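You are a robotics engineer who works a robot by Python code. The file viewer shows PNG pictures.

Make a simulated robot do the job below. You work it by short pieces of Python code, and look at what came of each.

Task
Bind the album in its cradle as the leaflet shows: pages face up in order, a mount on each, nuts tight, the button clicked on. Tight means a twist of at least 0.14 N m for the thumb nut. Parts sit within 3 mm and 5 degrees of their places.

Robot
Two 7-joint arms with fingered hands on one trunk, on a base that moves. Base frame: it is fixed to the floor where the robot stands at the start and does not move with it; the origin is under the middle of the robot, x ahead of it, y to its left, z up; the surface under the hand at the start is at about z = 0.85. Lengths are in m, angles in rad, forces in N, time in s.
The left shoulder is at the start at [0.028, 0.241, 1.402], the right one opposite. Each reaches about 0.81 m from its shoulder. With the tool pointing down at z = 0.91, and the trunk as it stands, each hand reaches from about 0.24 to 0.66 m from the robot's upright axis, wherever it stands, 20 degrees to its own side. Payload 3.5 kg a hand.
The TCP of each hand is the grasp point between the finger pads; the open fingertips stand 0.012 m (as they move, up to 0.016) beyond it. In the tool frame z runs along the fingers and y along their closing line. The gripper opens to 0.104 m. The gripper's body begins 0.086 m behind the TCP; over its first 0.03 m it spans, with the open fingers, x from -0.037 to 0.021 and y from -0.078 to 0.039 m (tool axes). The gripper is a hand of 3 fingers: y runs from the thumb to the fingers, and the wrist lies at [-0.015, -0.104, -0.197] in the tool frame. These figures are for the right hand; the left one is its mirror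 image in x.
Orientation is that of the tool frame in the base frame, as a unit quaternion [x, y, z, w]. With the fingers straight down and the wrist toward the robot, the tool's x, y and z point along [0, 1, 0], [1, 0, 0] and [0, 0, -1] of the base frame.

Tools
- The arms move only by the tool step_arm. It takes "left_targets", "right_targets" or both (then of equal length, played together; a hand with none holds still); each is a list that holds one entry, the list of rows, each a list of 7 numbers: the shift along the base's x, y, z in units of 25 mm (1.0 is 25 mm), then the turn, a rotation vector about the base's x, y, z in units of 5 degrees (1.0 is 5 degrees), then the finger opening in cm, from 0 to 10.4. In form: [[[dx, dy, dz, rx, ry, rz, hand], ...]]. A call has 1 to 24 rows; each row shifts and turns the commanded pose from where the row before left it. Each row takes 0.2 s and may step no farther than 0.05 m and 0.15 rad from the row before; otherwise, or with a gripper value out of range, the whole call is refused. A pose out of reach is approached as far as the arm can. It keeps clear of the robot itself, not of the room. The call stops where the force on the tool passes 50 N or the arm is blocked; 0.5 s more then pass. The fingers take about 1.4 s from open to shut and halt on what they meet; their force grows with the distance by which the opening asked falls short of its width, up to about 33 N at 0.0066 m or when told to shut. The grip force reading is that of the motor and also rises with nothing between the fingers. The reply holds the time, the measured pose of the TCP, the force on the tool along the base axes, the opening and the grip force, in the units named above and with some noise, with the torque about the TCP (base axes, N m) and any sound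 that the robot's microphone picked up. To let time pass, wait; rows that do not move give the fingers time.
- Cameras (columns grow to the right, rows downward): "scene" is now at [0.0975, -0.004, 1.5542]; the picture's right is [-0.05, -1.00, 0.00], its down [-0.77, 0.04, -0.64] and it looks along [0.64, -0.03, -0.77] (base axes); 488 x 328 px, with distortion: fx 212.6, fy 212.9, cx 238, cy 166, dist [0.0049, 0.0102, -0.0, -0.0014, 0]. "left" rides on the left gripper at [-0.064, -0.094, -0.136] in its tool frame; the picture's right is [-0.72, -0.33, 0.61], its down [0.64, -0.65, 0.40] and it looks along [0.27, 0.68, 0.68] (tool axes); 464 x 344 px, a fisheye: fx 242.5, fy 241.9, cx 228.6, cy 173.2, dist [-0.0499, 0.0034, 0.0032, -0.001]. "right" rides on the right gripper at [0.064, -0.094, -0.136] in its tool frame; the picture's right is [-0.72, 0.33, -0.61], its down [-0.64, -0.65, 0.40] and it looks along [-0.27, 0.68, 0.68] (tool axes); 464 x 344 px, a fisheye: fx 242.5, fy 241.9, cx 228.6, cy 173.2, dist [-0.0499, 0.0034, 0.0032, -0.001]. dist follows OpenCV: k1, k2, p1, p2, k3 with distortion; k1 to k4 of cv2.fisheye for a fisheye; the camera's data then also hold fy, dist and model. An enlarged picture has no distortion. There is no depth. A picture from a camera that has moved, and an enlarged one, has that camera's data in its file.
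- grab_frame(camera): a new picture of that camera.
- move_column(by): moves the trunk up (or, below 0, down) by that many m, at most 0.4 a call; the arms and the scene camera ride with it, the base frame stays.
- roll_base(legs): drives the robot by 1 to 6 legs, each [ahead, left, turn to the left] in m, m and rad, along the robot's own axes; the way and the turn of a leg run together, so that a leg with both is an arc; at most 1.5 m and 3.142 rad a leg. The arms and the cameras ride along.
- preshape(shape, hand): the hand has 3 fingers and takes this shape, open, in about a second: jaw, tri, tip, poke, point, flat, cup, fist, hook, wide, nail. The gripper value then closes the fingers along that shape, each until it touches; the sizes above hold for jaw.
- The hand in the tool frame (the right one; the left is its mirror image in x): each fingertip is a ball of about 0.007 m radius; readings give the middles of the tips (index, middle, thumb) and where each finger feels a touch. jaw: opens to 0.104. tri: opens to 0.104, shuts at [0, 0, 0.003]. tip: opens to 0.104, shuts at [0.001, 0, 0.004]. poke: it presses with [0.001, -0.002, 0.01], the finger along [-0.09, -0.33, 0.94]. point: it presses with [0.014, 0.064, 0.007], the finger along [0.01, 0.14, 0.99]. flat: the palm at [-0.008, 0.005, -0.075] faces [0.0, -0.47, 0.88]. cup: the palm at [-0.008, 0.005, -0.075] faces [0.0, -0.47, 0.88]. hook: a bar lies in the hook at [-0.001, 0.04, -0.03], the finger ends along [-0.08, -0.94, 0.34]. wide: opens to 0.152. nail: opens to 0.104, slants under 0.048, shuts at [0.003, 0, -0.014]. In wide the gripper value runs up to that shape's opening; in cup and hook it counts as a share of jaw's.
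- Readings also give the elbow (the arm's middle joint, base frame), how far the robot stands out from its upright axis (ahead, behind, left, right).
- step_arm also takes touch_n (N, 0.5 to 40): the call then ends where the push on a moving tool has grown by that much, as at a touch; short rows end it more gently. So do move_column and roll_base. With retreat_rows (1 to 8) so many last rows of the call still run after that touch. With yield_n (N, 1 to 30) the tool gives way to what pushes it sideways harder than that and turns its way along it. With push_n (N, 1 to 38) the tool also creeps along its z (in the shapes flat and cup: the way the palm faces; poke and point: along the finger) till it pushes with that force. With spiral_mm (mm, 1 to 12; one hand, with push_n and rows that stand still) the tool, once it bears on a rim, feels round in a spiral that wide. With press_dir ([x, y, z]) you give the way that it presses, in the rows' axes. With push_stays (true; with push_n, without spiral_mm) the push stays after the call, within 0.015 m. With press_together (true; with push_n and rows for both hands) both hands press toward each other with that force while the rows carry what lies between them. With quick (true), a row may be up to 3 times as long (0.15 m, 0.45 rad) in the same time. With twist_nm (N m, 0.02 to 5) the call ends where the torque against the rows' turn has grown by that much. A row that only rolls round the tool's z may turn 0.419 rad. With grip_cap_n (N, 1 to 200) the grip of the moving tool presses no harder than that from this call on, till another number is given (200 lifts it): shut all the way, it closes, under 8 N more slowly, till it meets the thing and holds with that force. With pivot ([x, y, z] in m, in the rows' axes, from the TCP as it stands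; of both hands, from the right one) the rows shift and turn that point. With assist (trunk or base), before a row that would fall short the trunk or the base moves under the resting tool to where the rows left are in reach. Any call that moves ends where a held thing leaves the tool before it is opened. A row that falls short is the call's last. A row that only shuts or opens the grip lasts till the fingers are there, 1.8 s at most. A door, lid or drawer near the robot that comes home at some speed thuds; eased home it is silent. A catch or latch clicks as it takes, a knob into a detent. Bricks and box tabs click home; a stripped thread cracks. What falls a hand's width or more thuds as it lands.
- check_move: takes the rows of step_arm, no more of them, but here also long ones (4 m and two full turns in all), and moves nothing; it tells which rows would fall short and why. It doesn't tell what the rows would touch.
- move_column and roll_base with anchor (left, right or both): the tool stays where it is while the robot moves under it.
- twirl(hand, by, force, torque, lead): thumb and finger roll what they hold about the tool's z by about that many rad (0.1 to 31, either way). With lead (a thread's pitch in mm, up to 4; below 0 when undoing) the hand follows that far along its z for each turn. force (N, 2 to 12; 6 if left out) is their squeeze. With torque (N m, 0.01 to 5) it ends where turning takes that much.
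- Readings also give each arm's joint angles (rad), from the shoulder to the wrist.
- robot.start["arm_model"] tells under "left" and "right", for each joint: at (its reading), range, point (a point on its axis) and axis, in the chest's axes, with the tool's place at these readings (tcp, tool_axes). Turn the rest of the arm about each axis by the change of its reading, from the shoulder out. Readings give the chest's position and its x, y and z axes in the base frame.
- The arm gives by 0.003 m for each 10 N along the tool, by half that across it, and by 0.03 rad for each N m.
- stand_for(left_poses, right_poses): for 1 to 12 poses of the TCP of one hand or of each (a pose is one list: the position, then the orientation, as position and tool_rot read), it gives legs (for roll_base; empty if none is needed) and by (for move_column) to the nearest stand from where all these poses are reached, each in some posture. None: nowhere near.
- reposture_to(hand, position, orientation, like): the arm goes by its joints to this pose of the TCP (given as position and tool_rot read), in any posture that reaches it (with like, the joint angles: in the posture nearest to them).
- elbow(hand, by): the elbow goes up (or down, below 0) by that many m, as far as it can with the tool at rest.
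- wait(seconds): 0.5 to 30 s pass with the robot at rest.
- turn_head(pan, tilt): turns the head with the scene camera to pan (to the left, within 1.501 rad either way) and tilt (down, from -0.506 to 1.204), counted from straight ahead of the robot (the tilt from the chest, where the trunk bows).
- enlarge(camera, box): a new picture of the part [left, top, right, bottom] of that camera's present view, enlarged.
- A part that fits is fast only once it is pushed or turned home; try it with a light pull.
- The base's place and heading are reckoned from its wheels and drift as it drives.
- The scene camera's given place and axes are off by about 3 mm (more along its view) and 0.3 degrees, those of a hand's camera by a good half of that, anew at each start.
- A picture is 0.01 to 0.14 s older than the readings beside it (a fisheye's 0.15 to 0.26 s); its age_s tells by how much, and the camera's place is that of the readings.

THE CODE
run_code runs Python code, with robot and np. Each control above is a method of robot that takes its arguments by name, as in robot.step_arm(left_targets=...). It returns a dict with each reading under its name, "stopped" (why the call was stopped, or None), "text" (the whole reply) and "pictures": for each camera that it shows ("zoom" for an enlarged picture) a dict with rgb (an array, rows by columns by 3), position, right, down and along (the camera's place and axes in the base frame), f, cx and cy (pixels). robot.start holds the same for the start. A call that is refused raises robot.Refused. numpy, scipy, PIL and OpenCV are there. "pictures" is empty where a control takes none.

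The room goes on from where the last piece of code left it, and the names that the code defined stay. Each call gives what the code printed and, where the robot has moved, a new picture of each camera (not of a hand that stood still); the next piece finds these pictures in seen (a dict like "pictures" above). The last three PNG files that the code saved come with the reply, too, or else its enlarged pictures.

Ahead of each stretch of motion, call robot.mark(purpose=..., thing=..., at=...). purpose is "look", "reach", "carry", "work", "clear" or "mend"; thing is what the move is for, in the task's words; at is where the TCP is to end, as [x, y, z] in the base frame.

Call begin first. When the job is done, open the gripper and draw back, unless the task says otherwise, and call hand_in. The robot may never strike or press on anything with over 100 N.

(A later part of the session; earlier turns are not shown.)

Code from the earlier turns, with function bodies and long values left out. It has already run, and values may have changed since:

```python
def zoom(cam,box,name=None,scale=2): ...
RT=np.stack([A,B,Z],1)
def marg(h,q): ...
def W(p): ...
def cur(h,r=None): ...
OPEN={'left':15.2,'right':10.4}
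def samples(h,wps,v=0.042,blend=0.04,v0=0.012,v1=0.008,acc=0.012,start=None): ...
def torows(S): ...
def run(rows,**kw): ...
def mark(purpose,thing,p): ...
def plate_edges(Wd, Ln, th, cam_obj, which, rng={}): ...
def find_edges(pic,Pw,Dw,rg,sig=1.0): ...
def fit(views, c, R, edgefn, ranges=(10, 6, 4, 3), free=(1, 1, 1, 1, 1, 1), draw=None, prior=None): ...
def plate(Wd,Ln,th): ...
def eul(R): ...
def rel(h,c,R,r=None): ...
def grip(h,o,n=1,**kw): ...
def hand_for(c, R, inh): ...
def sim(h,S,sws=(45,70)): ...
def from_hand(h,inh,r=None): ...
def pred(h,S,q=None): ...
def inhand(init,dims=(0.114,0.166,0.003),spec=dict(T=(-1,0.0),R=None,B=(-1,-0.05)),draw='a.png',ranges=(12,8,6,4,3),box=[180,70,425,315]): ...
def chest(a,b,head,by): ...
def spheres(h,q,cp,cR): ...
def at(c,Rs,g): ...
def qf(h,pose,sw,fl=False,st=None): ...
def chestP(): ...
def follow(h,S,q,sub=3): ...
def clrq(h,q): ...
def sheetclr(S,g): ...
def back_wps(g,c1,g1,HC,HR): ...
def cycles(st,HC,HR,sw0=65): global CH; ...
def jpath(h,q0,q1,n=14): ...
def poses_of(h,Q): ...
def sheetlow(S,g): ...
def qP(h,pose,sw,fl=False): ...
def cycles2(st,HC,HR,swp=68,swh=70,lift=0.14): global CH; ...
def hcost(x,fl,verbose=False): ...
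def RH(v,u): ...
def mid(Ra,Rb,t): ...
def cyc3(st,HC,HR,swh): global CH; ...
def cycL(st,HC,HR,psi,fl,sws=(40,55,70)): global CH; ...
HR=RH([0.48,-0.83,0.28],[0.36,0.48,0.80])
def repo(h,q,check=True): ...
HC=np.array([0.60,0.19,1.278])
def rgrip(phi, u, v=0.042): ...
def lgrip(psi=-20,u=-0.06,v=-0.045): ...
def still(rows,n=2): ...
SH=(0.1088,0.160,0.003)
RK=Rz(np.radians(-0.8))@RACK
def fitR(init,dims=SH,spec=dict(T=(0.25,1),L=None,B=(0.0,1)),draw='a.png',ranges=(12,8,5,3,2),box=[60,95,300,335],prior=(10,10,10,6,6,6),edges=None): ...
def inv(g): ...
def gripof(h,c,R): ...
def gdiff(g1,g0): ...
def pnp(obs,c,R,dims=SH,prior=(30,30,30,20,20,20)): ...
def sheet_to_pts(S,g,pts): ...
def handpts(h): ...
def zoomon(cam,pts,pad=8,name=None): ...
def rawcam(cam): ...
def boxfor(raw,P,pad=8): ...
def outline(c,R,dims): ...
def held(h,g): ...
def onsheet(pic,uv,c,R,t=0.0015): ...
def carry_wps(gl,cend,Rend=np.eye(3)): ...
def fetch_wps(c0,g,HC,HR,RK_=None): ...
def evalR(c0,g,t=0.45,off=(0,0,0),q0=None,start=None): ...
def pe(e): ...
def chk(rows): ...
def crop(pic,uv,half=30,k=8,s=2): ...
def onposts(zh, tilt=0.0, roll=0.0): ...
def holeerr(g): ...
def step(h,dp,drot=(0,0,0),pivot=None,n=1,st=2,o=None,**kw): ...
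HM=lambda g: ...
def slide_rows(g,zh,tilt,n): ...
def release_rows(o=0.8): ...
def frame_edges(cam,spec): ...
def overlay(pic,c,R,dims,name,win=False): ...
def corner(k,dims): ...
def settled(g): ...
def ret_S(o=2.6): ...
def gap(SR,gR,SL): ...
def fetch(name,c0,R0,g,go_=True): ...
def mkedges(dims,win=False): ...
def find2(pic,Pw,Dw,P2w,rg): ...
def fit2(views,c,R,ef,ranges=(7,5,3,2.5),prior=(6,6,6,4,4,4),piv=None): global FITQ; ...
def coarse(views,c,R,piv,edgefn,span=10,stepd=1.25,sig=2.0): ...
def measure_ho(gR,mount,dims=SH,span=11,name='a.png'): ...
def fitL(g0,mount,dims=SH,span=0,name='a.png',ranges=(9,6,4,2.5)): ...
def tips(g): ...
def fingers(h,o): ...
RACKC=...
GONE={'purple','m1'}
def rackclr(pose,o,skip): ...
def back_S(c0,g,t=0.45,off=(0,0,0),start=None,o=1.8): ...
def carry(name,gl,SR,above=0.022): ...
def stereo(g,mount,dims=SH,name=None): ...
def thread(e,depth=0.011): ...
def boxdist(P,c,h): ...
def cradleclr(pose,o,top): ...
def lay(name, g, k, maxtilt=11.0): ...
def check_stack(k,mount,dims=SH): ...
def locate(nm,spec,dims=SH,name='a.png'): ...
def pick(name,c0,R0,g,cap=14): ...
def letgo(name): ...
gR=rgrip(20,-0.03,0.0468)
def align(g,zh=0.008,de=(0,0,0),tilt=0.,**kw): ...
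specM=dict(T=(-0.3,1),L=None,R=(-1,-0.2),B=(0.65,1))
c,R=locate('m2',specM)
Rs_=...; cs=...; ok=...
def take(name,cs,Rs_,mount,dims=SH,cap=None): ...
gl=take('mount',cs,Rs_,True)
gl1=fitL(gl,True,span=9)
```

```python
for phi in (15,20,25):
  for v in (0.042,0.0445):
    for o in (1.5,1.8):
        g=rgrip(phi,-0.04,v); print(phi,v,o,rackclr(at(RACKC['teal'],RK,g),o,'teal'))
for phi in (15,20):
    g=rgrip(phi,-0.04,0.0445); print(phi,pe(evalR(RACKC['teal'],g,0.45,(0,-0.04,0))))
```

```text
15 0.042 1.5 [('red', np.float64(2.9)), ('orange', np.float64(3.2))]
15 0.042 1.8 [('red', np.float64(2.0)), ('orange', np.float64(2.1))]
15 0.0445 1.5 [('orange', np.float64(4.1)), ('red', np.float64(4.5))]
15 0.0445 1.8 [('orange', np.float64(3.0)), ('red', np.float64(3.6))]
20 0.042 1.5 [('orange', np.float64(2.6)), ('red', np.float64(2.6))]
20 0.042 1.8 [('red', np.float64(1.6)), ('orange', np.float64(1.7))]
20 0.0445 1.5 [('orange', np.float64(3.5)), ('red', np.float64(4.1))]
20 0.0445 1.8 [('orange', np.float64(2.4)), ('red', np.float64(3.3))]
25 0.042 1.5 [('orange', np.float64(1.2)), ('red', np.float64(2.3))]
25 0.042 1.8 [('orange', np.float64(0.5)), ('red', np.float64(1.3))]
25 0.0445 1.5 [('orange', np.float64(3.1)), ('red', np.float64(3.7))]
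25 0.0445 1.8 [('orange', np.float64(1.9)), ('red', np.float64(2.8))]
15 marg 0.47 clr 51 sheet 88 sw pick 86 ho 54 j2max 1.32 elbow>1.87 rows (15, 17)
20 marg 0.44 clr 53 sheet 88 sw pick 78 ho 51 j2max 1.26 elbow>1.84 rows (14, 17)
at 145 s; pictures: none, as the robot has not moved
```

```python
gR=rgrip(23,-0.04,0.0445)
carry('mount',gl1,back_S(RACKC['teal'],gR,0.45,(0,-0.04,0),o=1.5),0.02)
gl2=fitL(gl1,True,span=8); e=holeerr(gl2); es=stereo(gl2,True,name='b.png'); print(OPEN)
```

```text
left rows 17 sw [63, 61, 60, 60, 62, 65, 68, 70, 70] 70 marg 0.50 clr 61 end [ 0.64  0.79 -0.96  1.61 -1.81  0.61 -0.64] err 0.0001
right rows 14 sw [48, 48, 49, 49, 50, 51, 53, 56, 60, 64, 69, 71, 73, 73] 73 marg 0.47 clr 69 end [-0.45  1.1   0.43  1.89  0.94 -0.86  0.93] err 0.0001
['every row is in reach']
t=149.2 stopped: None ['left_touch: [[-0.0062, 0.0017, 0.003], [0.01, 0.0009, 0.0032], [0.0005, -0.0005, 0.0033]]']
  left p [0.4435 0.6065 0.9562] F [-0.9  0.6  0.3] M [-0.01 -0.    0.  ] open 0.0014 grip 10.0 sw 70 marg 0.91 clr 201
  right p [0.7104 0.0149 1.0036] F [ 0.3 -0.5  0.6] M [ 0.    0.02 -0.03] open 0.0143 grip 0.1 sw 74 marg 0.62 clr 68
  coarse [-1.1429 -0.     -2.2857] score 4.64 (median 2.13)
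  fit: n=234 good=0.74 med=0.17 px
  grip at [-50.9 -48.1   1.9] moved [0.2 2.1 0.1] hand turned about (v,u,n) [-0.22 -0.1   0.31]
holes minus tips (mm): near [-0.4 -1.4 21.1] far [-0.4 -1.6 20.6] tilt [ 0.38  0.49 -0.32]
  fit: n=212 good=0.73 med=0.21 px
stereo (mm): near [ 1.4 -0.8 21.1] far [ 2.  -0.9 20.3]
{'left': 0.0, 'right': 1.5}
at 149 s; pictures: scene, right, left, a.png, b.png
```

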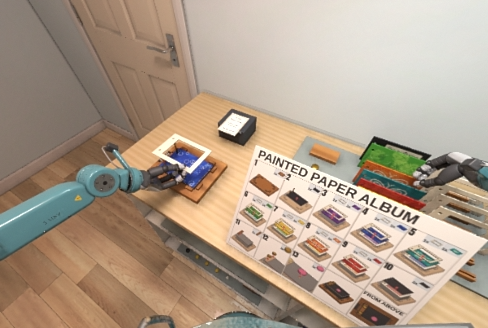

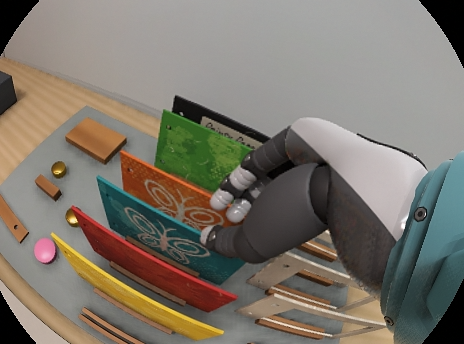

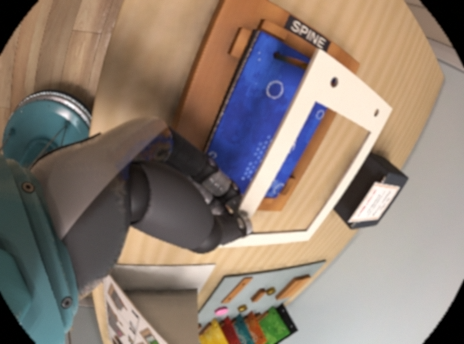

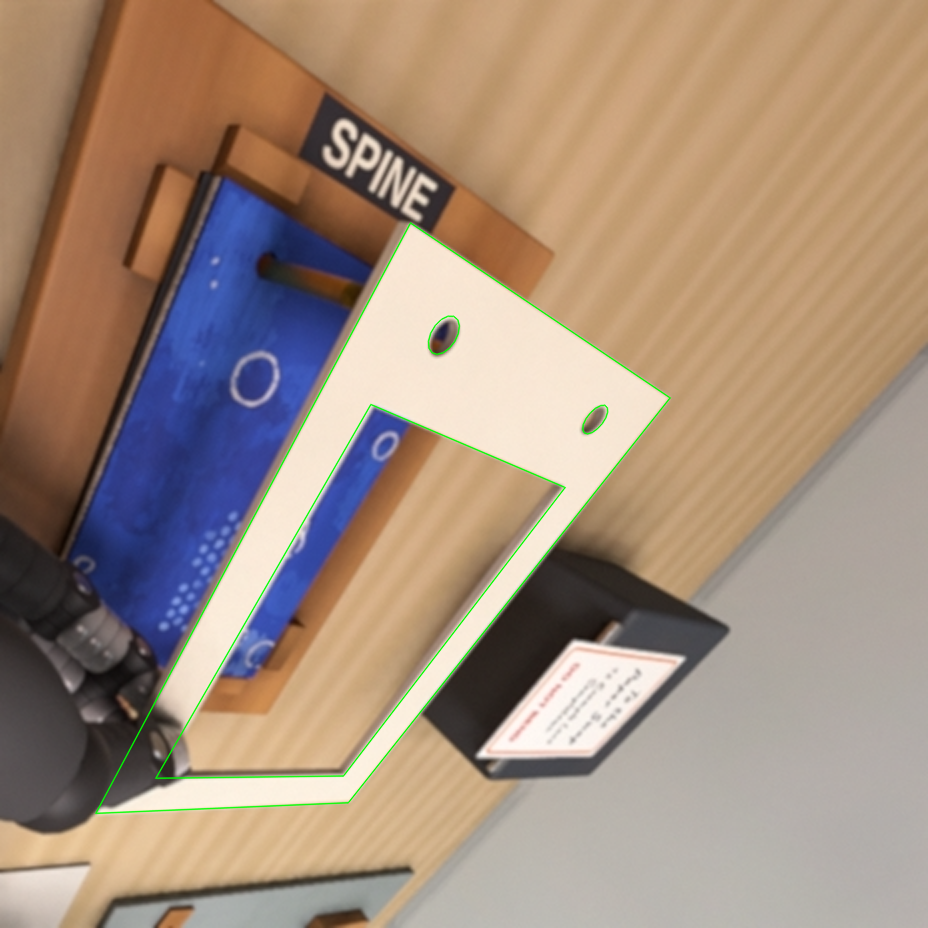

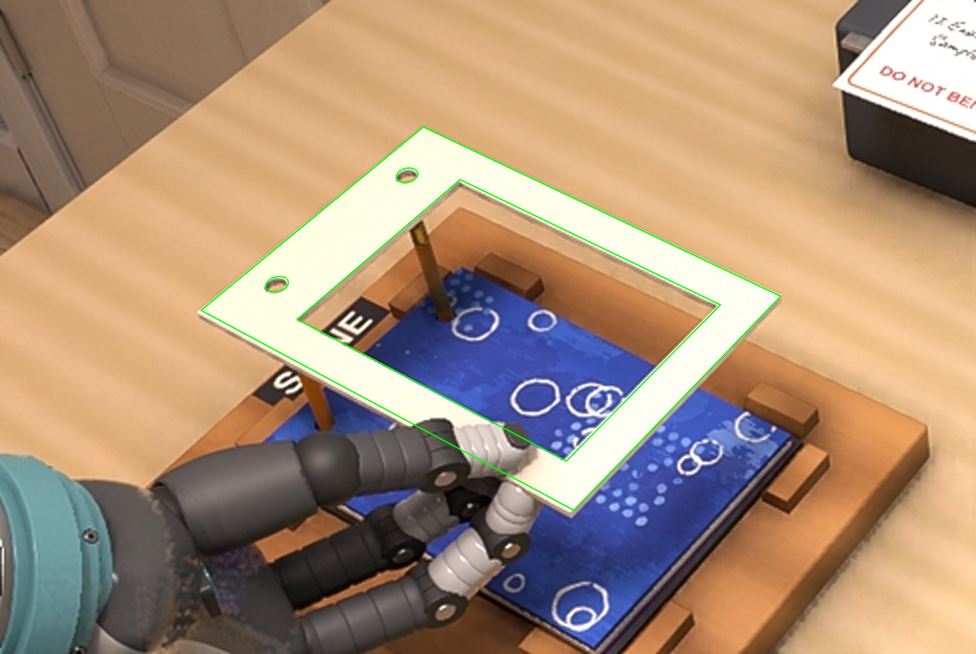

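```python
r=thread((e+es)/2,0.009); gl3=fitL(gl2,True,span=4,name=None); _=holeerr(gl3)
```

```text
t=151.4 stopped: None ['left_touch: [[-0.0062, 0.0008, 0.003], [0.01, 0.0009, 0.0027], [0.0001, -0.0022, 0.002]]']
  left p [0.4437 0.6067 0.9272] F [-0.1 -0.3 -0.5] M [0.04 0.01 0.02] open 0.0023 grip 10.2 sw 70 marg 1.00 clr 203
  coarse [ 4.     -1.1429 -0.    ] score 4.93 (median 2.32)
  fit: n=236 good=0.77 med=0.19 px
  grip at [-51.2 -47.6   1.1] moved [-0.3  0.5 -0.8] hand turned about (v,u,n) [-3.76  0.95 -0.29]
holes minus tips (mm): near [ 0.  -1.8  0.9] far [ 0.  -2.1  1.5] tilt [ 4.2  -0.53 -0.28]
at 151 s; pictures: scene, left, b.png
```

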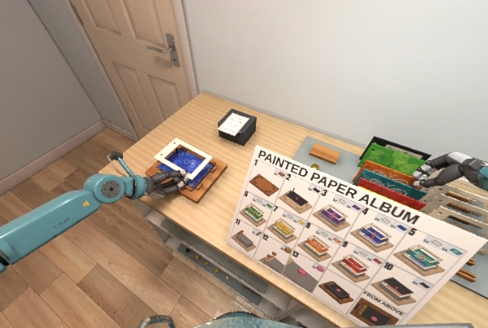

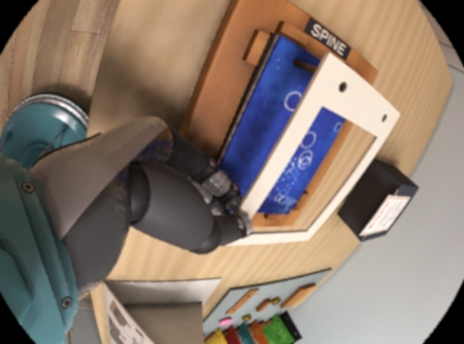

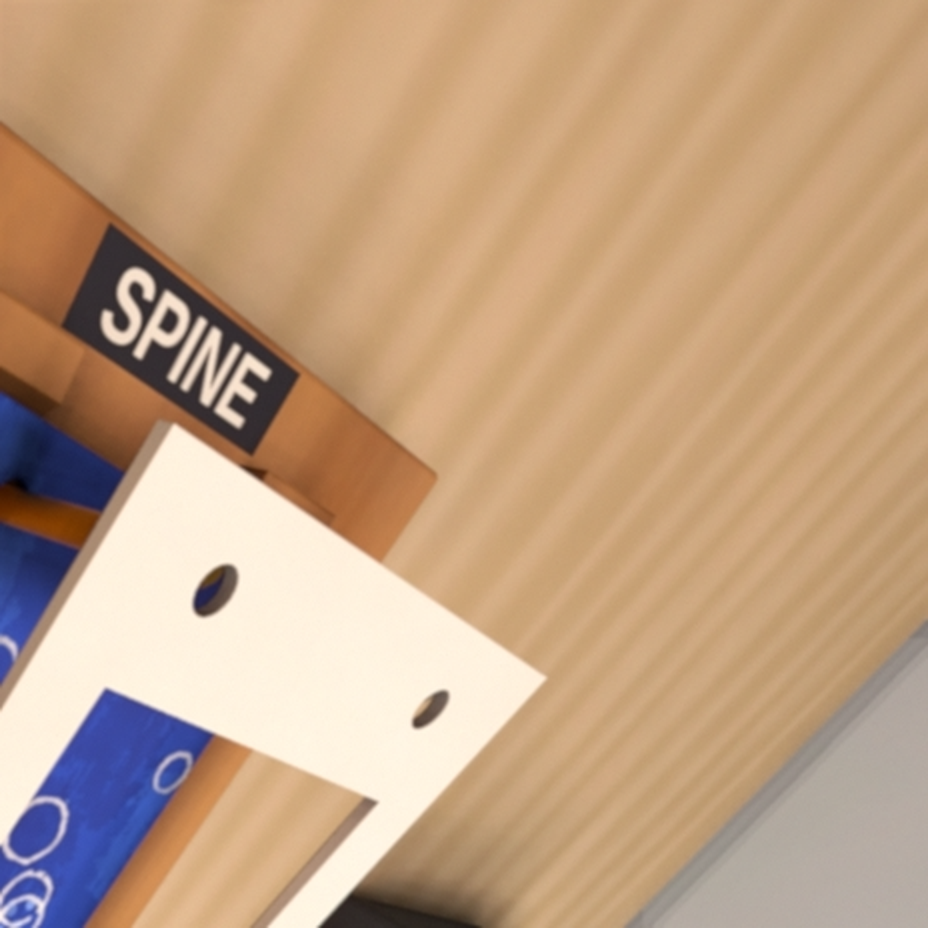

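```python
es=stereo(gl3,True,name='b.png'); zoom('scene',[155,130,195,160],'c.png');
```

```text
fit: n=212 good=0.64 med=0.35 px
stereo (mm): near [ 0.2 -1.7  1.2] far [ 0.7 -1.8  1.4]
at 151 s; pictures: b.png, c.png
```

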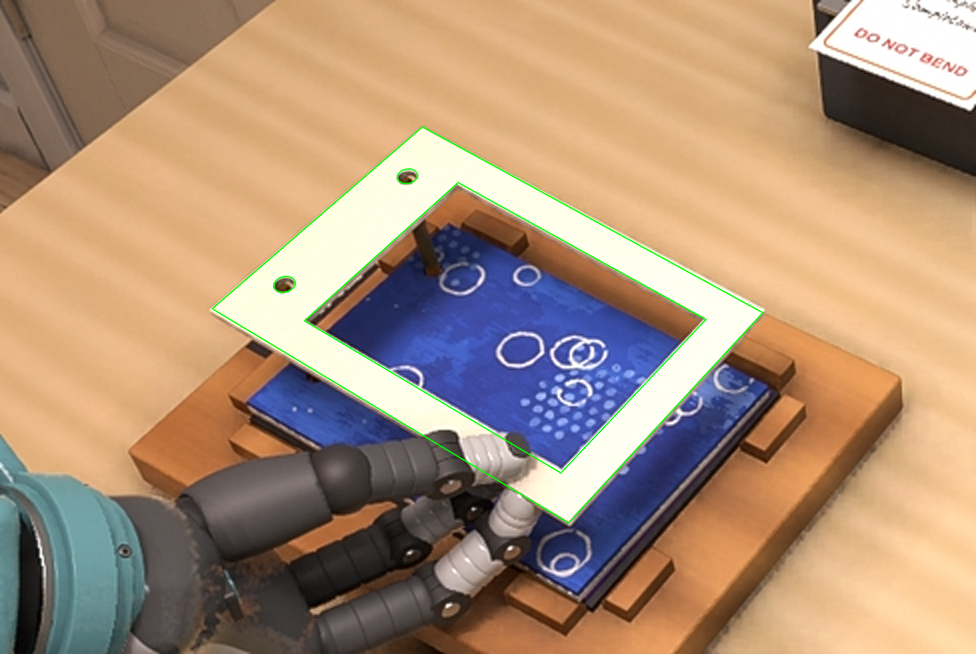

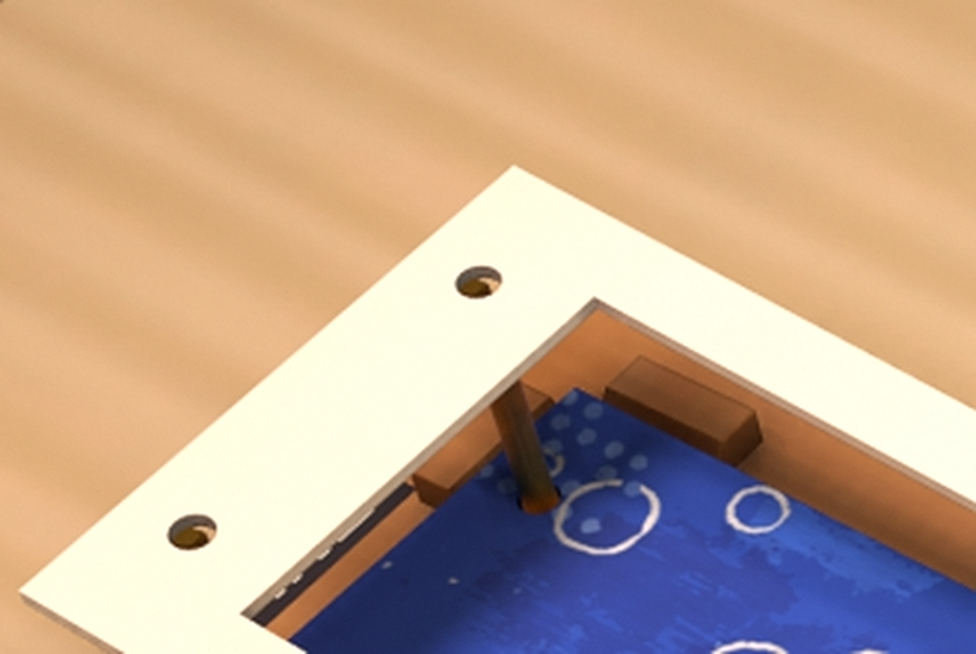

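```python
def nudge(d,n=1,name='b.png'):
    o=OPEN['left']; rows=[[*map(float,RT@(np.array(d)*1e-3/n)/0.025),0,0,0,o]]*n
    r=run({'left':still(rows,2)},touch_n=3); zoom('left',[300,30,420,150],name); return r
r=nudge([-0.8,2.3,0]); gl4=fitL(gl3,True,span=6,name=None); _=holeerr(gl4)
```

```text
t=152.2 stopped: None ['left_touch: [[-0.0051, 0.0027, 0.0034], [0.01, 0.0013, 0.0031], [-0.0001, -0.0024, 0.0024]]']
  left p [0.4436 0.6084 0.9261] F [ 0.3 -0.6 -0.2] M [-0.06  0.04  0.02] open 0.0023 grip 9.8 sw 70 marg 1.00 clr 204
  coarse [-0.8571 -0.      0.8571] score 4.85 (median 2.33)
  fit: n=237 good=0.76 med=0.22 px
  grip at [-49.8 -48.3   0.9] moved [ 1.4 -0.7 -0.2] hand turned about (v,u,n) [ 0.83  0.21 -0.11]
holes minus tips (mm): near [-1.5  0.6 -1.8] far [-1.5  0.4 -1. ] tilt [ 3.25 -0.74 -0.28]
at 152 s; pictures: scene, b.png
```

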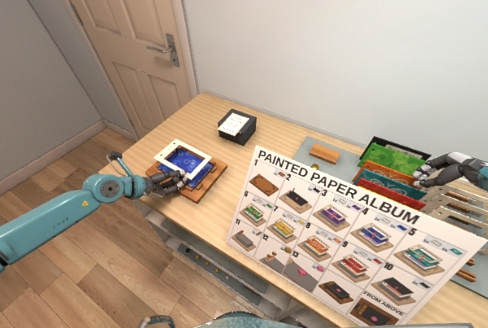

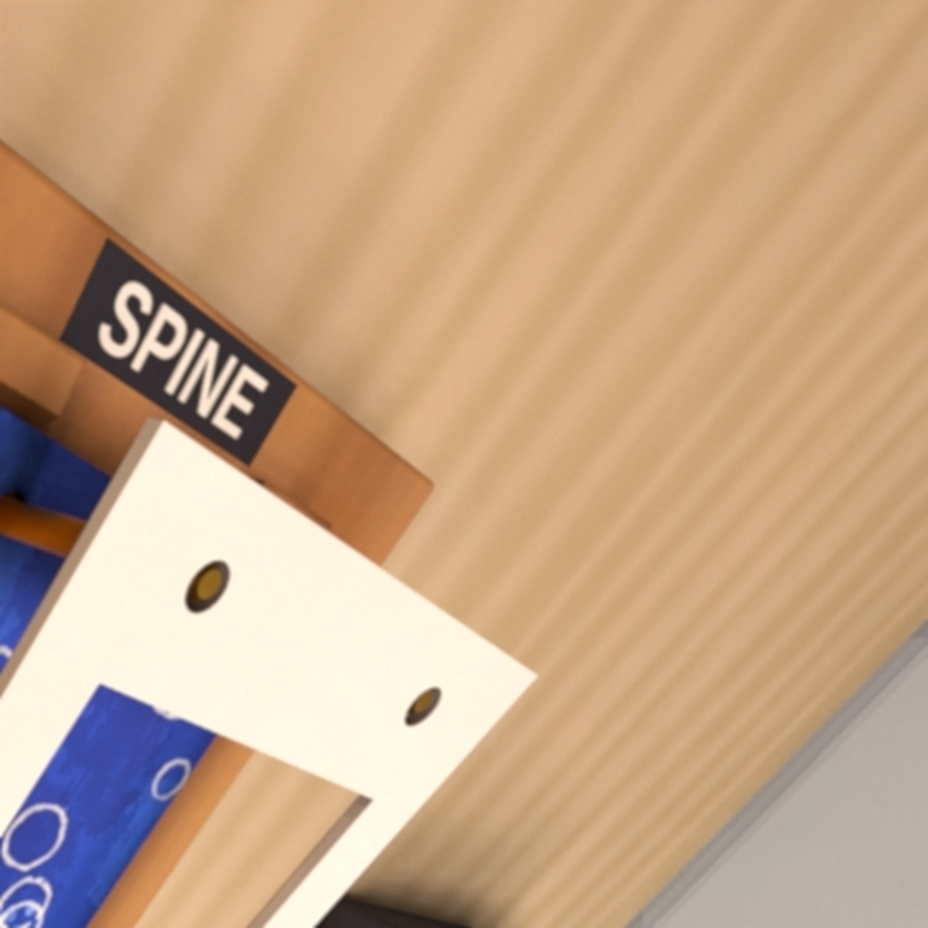

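```python
lay('mount',gl4,3); check_stack(3,True)
```

```text
  lay: holes at 0.8966 (stack 0.8850) tilt 11.0 tcp z 0.9196
t=153.9 stopped: None ['left_touch: [[-0.006, 0.0023, 0.003], [0.0108, 0.0014, 0.0032], [-0.0004, -0.0023, 0.0031]]']
  left p [0.4446 0.6102 0.9195] F [-0.1 -0.4  0.2] M [ 0.02  0.01 -0.01] open 0.002 grip 10.6 sw 65 marg 1.08 clr 205
t=155.7 stopped: None []
  left p [0.4062 0.6126 0.9204] F [-0.8  0.3  0.2] M [ 0.04 -0.01  0.  ] open 0.01 grip 0.1 sw 70 marg 1.07 clr 207
  fit: n=212 good=0.80 med=0.13 px
  on the stack: off [-1.3 -0.2  0.9] [ 0.29 -0.6  -0.65]
at 156 s; pictures: scene, left, c.png
```

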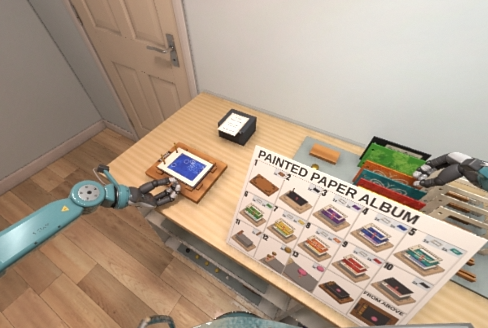

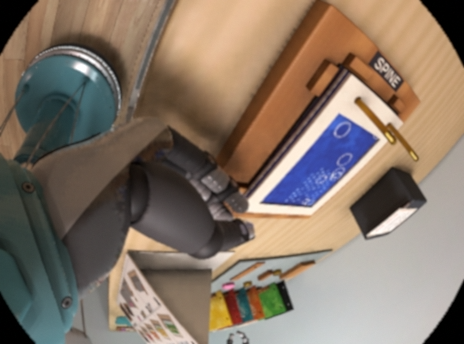

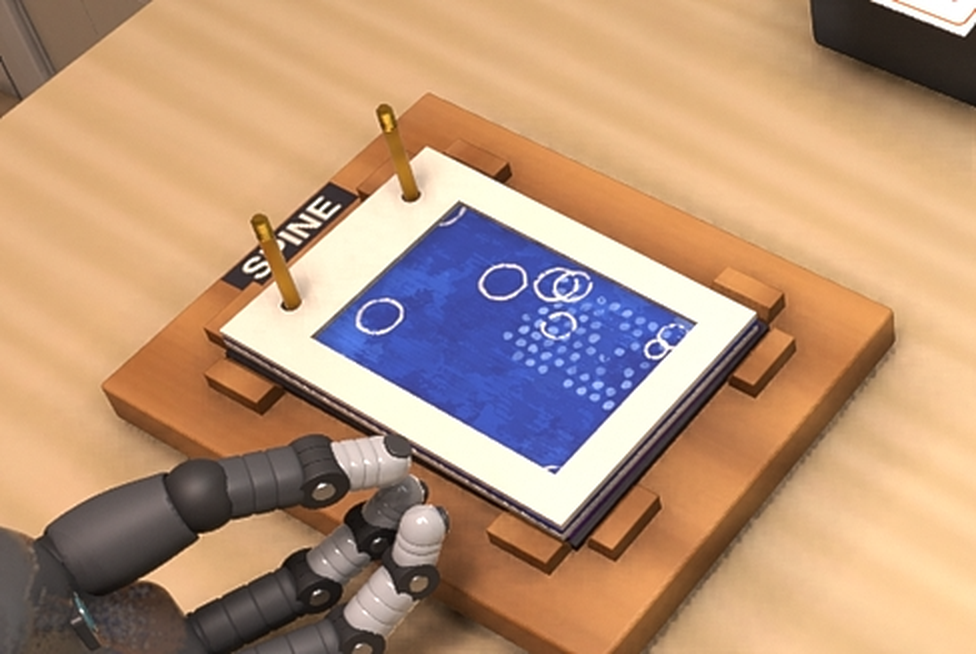

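```python
c,R=locate('teal',dict(T=(-0.5,1),L=(0.0,1),R=(-1,0.0)))
```

```text
fit: n=120 good=0.99 med=0.06 px
teal [0.7131 0.055  0.9147] moved [ 1.5 -0.1 -0.8] [-0.08 -0.11 -0.07]
at 156 s; pictures: a.png
```

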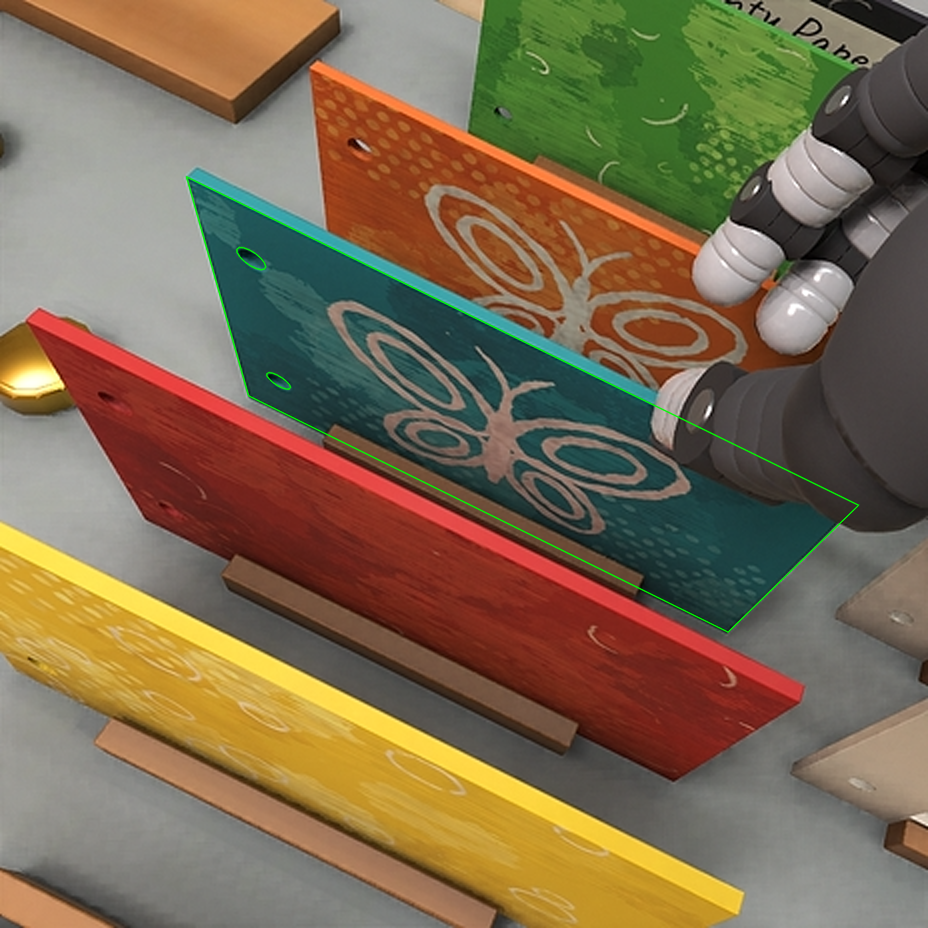

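```python
ok=pick('teal page',c,RK,gR); print(ok)
if ok:
    GONE.add('teal'); ok=fetch('teal page',c,RK,gR); print(ok)
    if ok: cs,Rs_=measure_ho(gR,False)
```

```text
right rows 5 sw [74, 75, 75, 75, 75] 75 marg 0.63 clr 57 end [-0.4   1.08  0.29  1.81  0.88 -0.76  0.93] err 0.0001
t=157.0 stopped: None []
  right p [0.7121 0.013  0.9637] F [ 0.5 -0.1  0.8] M [-0.01 -0.   -0.01] open 0.0143 grip 0.1 sw 75 marg 0.70 clr 56
  off target mm [-0.4 -0.5  0.9]
t=158.2 stopped: None ['right_touch: [[0.0073, 0.0005, 0.0042], [-0.0111, 0.0013, 0.0031], [-0.0002, -0.0023, 0.0036]]']
  right p [0.7121 0.013  0.9638] F [ 0.1 -0.7 -0.5] M [ 0.02 -0.   -0.04] open 0.0 grip 14.1 sw 75 marg 0.70 clr 56
True
right rows 17 sw [75, 73, 68, 61, 55, 52, 50, 48, 48] 48 marg 0.35 clr 58 end [-0.29  0.93  0.8   2.16  1.81 -1.05  1.55] err 0.0000
left rows 18 sw [70, 73, 70, 66, 63, 61, 61, 62, 63] 63 marg 0.47 clr 54 end [ 1.17  0.2  -1.23  1.81 -2.28  0.69 -0.8 ] err 0.0000
  sheet-leaflet 0.088 sheet-left 0.043
['every row is in reach']
t=162.3 stopped: None ['right_touch: [[0.0073, 0.0002, 0.004], [-0.012, 0.0026, 0.0037], [-0.0002, -0.0021, 0.0036]]']
  left p [0.5408 0.2508 1.2169] F [-0.3  0.3  0.3] M [-0.02  0.05 -0.01] open 0.0284 grip 0.1 sw 63 marg 0.56 clr 61
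  right p [0.609  0.1318 1.2574] F [-0.5 -1.3 -0.5] M [-0.    0.01 -0.04] open 0.0 grip 14.4 sw 47 marg 0.36 clr 117
True
  coarse [-1.   -6.   -2.25] score 3.28 (median 1.64)
  fit: n=160 good=1.00 med=0.05 px
  at hand-over [-3.4  2.5 -6. ] [ 2.21 -3.1   1.29]
  grip at [ 49.5 -44.6   3.4] moved [ 1.3 -3.1  3.4] hand turned about (v,u,n) [-5.44  0.15 -1.72]
at 162 s; pictures: scene, right, left, a.png
```

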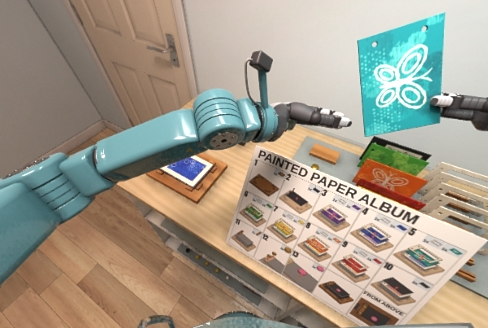

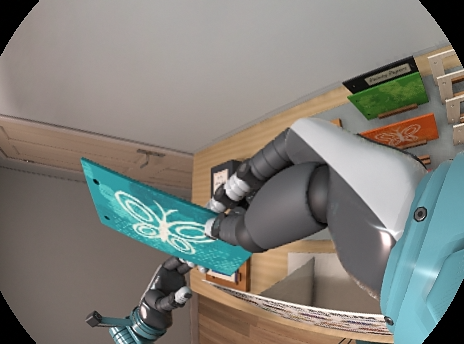

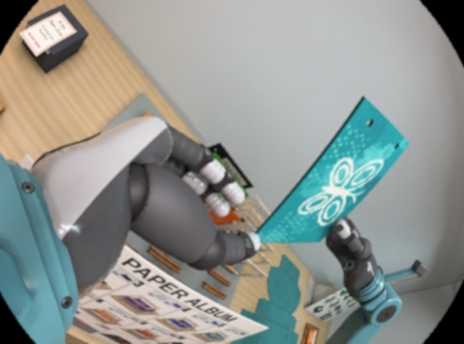

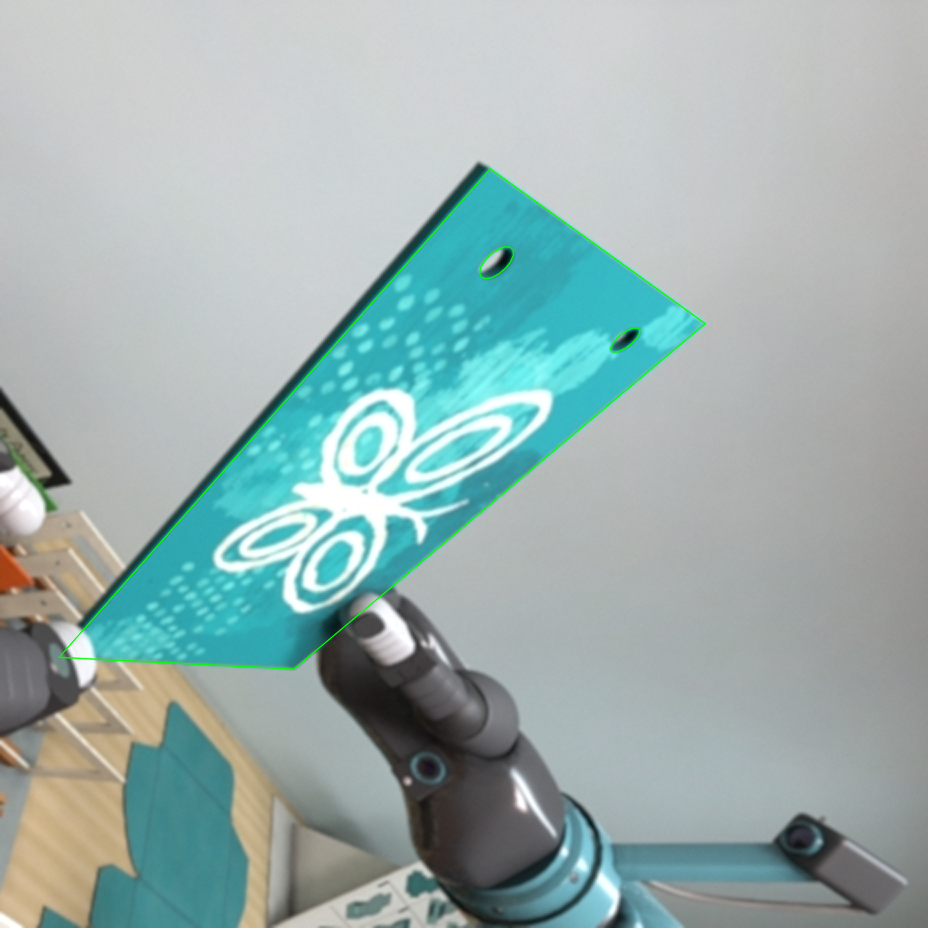

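```python
gl=take('teal page',cs,Rs_,False); letgo('teal page'); gl1=fitL(gl,False,span=9); tips(gl1)
for phi,u in [(20,-0.03),(25,-0.03),(30,-0.03)]:
    g=rgrip(phi,u,0.0468)
    for off in [(0,0,0),(0,-0.05,0),(0.03,-0.08,0)]:
        print(phi,u,off,pe(evalR(RACKC['m3'],g,0.45,off)),rackclr(at(RACKC['m3'],RK,g),1.8,'m3'))
```

```text
left rows 5 sw [62, 62, 62, 61, 61] 61 marg 0.46 clr 59 end [ 1.13  0.05 -1.25  1.66 -2.36  0.6  -0.85] err 0.0000
t=163.8 stopped: None ['right_touch: [[0.0027, 0.0012, 0.0038], [-0.011, 0.001, 0.0032], [-0.0019, -0.0026, 0.0023]]']
  left p [0.5629 0.2102 1.2155] F [ 0.7 -0.4 -0.2] M [-0.01  0.01 -0.02] open 0.0232 grip 0.0 sw 61 marg 0.46 clr 65
  off target mm (v,u,n) [-0.9  0.5  1.6]
t=165.4 stopped: None ['left_touch: [[-0.0067, 0.0009, 0.0035], [0.0107, 0.0009, 0.0036], [-0.0004, -0.0016, 0.0035]]', 'right_touch: [[0.007, 0.0001, 0.0046], [-0.0109, 0.0019, 0.0032], [0.0002, -0.0021, 0.002]]']
  left p [0.5629 0.2102 1.2156] F [-0.3 -0.5  0.3] M [0.01 0.03 0.  ] open 0.0 grip 13.8 sw 61 marg 0.46 clr 65
t=168.2 stopped: None ['left_touch: [[-0.0062, 0.0003, 0.0038], [0.0124, -0.0006, 0.0039], [-0.0002, -0.0028, 0.0035]]']
  right p [0.6155 0.1011 1.262 ] F [0.8 0.6 0.2] M [ 0.05  0.02 -0.02] open 0.0163 grip 0.1 sw 45 marg 0.42 clr 130
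  coarse [-3.8571 -2.5714 -1.2857] score 3.66 (median 1.75)
  fit: n=159 good=0.93 med=0.08 px
  grip at [-51.1 -50.6   0.2] moved [-1.9  5.1  0.2] hand turned about (v,u,n) [ 1.78  1.4  -1.13]
  tips in sheet axes (mm) [[-45.3, -46.1, -4.9], [-52.5, -62.6, -4.4], [-48.7, -52.5, 8.2]]
20 -0.03 (0, 0, 0) marg 0.42 clr 130 sheet 87 sw pick 51 ho 54 j2max 1.14 elbow>1.59 rows (15, 17) [('m4', np.float64(7.1)), ('m5', np.float64(44.2))]
20 -0.03 (0, -0.05, 0) marg 0.40 clr 130 sheet 87 sw pick 51 ho 53 j2max 1.13 elbow>1.59 rows (14, 17) [('m4', np.float64(7.1)), ('m5', np.float64(44.2))]
20 -0.03 (0.03, -0.08, 0) marg 0.40 clr 130 sheet 87 sw pick 51 ho 53 j2max 1.13 elbow>1.44 rows (15, 17) [('m4', np.float64(7.1)), ('m5', np.float64(44.2))]
25 -0.03 (0, 0, 0) marg 0.42 clr 118 sheet 87 sw pick 49 ho 50 j2max 1.09 elbow>1.52 rows (14, 17) [('m4', np.float64(6.5)), ('m5', np.float64(43.3))]
25 -0.03 (0, -0.05, 0) marg 0.42 clr 116 sheet 87 sw pick 48 ho 49 j2max 1.09 elbow>1.52 rows (14, 17) [('m4', np.float64(6.5)), ('m5', np.float64(43.3))]
25 -0.03 (0.03, -0.08, 0) marg 0.41 clr 116 sheet 87 sw pick 48 ho 49 j2max 1.09 elbow>1.43 rows (15, 17) [('m4', np.float64(6.5)), ('m5', np.float64(43.3))]
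30 -0.03 (0, 0, 0) marg 0.38 clr 104 sheet 87 sw pick 46 ho 46 j2max 1.04 elbow>1.45 rows (14, 17) [('m4', np.float64(5.3)), ('m5', np.float64(42.5))]
30 -0.03 (0, -0.05, 0) marg 0.38 clr 102 sheet 87 sw pick 45 ho 45 j2max 1.04 elbow>1.45 rows (14, 17) [('m4', np.float64(5.3)), ('m5', np.float64(42.5))]
30 -0.03 (0.03, -0.08, 0) marg 0.38 clr 102 sheet 87 sw pick 45 ho 45 j2max 1.06 elbow>1.40 rows (14, 17) [('m4', np.float64(5.3)), ('m5', np.float64(42.5))]
at 168 s; pictures: scene, right, left, a.png
```

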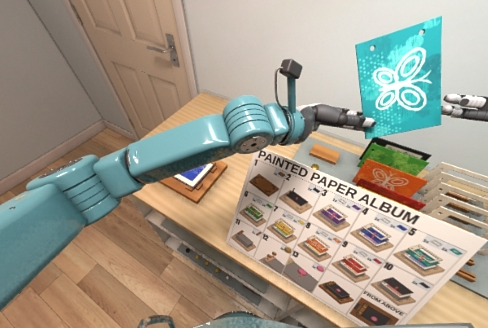

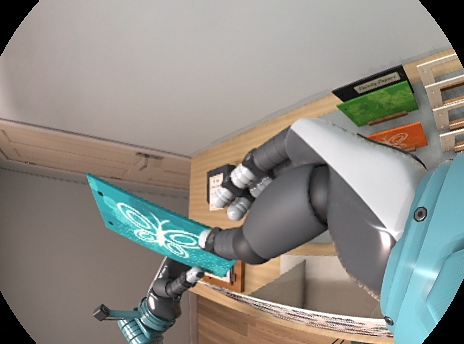

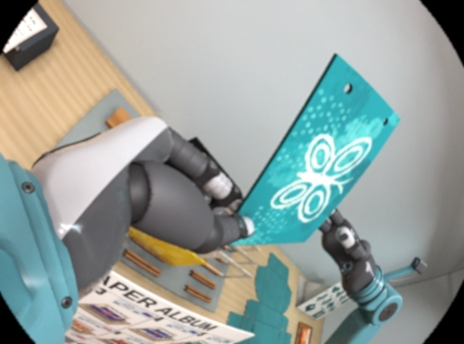

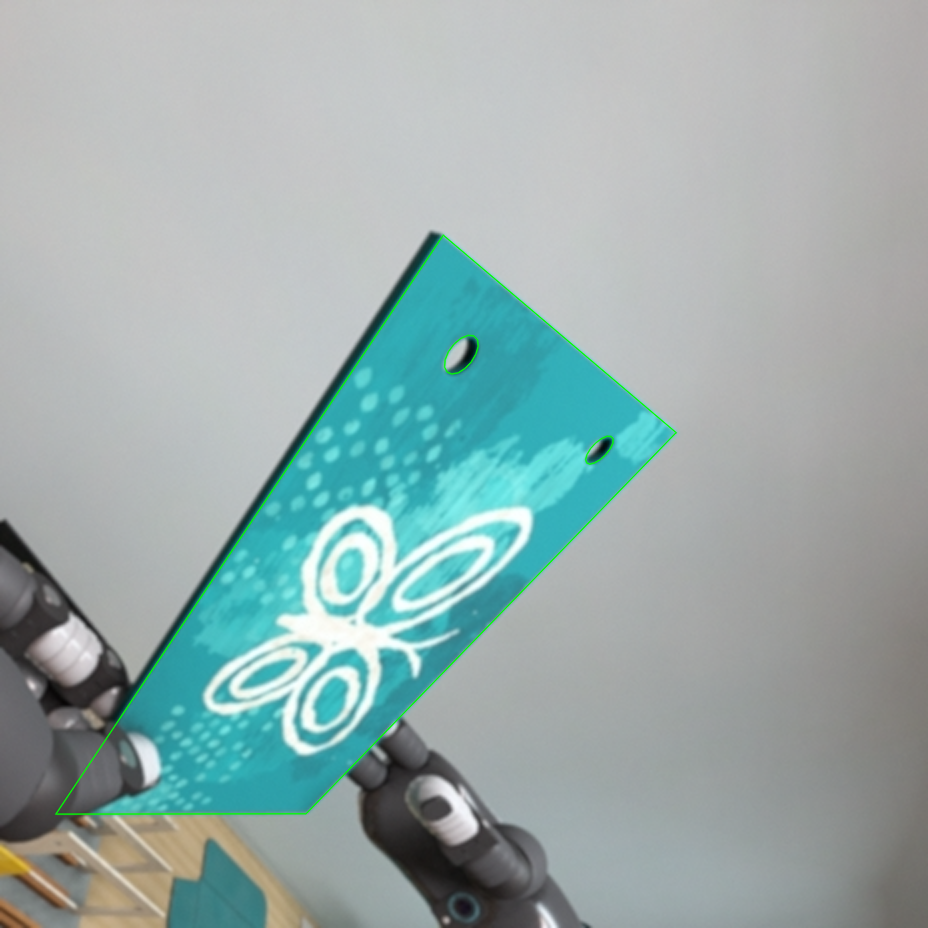

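```python
for phi in (25,30,35):
    g=rgrip(phi,-0.03,0.0468); e1=evalR(RACKC['m3'],g,0.45,(0,-0.05,0)); pr,Rr=at(HC,HR,g); st=(pr-Rr[:,2]*0.03+[0,0,0.004],Rr)
    q=follow('right',samples('right',[st],start=(pr,Rr)),e1['q'])[-1]
    for ph2,u2 in [(22,-0.025),(30,-0.025)]:
        g2=rgrip(ph2,u2,0.0445); print(phi,ph2,pe(evalR(RACKC['green'],g2,0.45,(0,-0.04,0),q0=q,start=st)),rackclr(at(RACKC['green'],RK,g2),1.5,'green'))
g_=fitL(gl1,False,name=None)
```

```text
25 22 marg 0.00 clr 131 sheet 90 sw pick 132 ho 97 j2max 2.06 elbow>1.23 rows (15, 17) [('cover', np.float64(3.3)), ('orange', np.float64(40.8))]
25 30 marg 0.00 clr 77 sheet 90 sw pick 71 ho 92 j2max 1.89 elbow>1.16 rows (14, 17) [('cover', np.float64(1.5)), ('orange', np.float64(39.9))]
30 22 marg 0.00 clr 75 sheet 90 sw pick 73 ho 97 j2max 1.89 elbow>1.22 rows (15, 17) [('cover', np.float64(3.3)), ('orange', np.float64(40.8))]
30 30 marg 0.38 clr 73 sheet 90 sw pick 68 ho 43 j2max 1.43 elbow>1.16 rows (14, 17) [('cover', np.float64(1.5)), ('orange', np.float64(39.9))]
35 22 marg 0.00 clr 73 sheet 90 sw pick 71 ho 97 j2max 1.89 elbow>1.22 rows (16, 17) [('cover', np.float64(3.3)), ('orange', np.float64(40.8))]
35 30 marg 0.38 clr 70 sheet 90 sw pick 65 ho 40 j2max 1.36 elbow>1.16 rows (15, 17) [('cover', np.float64(1.5)), ('orange', np.float64(39.9))]
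  fit: n=159 good=0.92 med=0.07 px
  grip at [-51.1 -50.5   0.2] moved [-0.   0.1 -0. ] hand turned about (v,u,n) [-0.05 -0.01 -0.07]
at 168 s; pictures: 389_zoom.png
```

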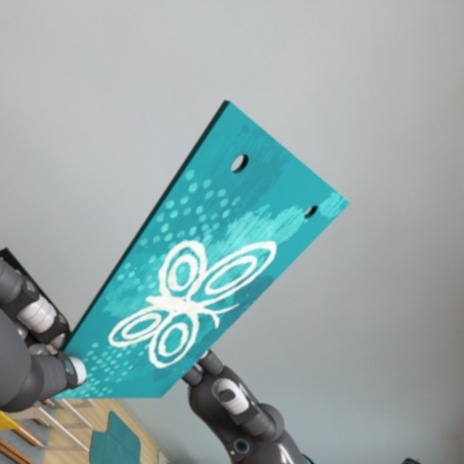

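```python
gR=rgrip(35,-0.03,0.0468); print(pe(evalR(RACKC['m3'],gR,0.45,(0,-0.05,0))),rackclr(at(RACKC['m3'],RK,gR),1.8,'m3'))
carry('teal page',gl1,back_S(RACKC['m3'],gR,0.45,(0,-0.05,0),o=1.8),0.028)
gl2=fitL(gl1,False,span=9); e=holeerr(gl2); es=stereo(gl2,False,name='b.png'); tips(gl2)
```

```text
marg 0.34 clr 89 sheet 87 sw pick 42 ho 42 j2max 0.99 elbow>1.37 rows (14, 17) [('m4', np.float64(3.8)), ('m5', np.float64(41.8))]
left rows 17 sw [60, 58, 58, 58, 60, 63, 66, 68, 68] 68 marg 0.49 clr 55 end [ 0.61  0.78 -0.91  1.62 -1.81  0.62 -0.58] err 0.0001
right rows 14 sw [44, 43, 42, 41, 40, 39, 39, 39, 41, 42, 42, 43, 43, 43] 43 marg 0.44 clr 135 end [-0.39  0.73  1.03  1.46  1.42 -1.21 -0.04] err 0.0001
['every row is in reach']
t=172.3 stopped: None ['left_touch: [[-0.0069, 0.0001, 0.0039], [0.011, -0.0006, 0.0025], [-0.0002, -0.0025, 0.003]]']
  left p [0.4442 0.6052 0.961 ] F [-0.  -0.7  0.6] M [-0.05  0.04 -0.01] open 0.0 grip 14.2 sw 68 marg 0.89 clr 198
  right p [ 0.6851 -0.1664  1.0026] F [0.  0.4 0.5] M [ 0.01  0.01 -0.01] open 0.0154 grip 0.0 sw 43 marg 0.76 clr 166
  coarse [ 0.     -1.2857  2.5714] score 4.58 (median 1.94)
  fit: n=159 good=0.82 med=0.15 px
  grip at [-49.8 -50.4   0.7] moved [1.3 0.2 0.6] hand turned about (v,u,n) [-0.74  1.35 -2.35]
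holes minus tips (mm): near [-6.3  0.4 27.9] far [-6.4  3.2 29.3] tilt [ 0.54 -1.23  2.38]
  fit: n=160 good=0.87 med=0.21 px
stereo (mm): near [-6.4  0.6 28.6] far [-5.9  3.6 29.9]
  tips in sheet axes (mm) [[-43.9, -45.3, -3.9], [-50.6, -61.8, -5.2], [-47.3, -52.3, 8.7]]
at 172 s; pictures: scene, right, left, a.png, b.png
```

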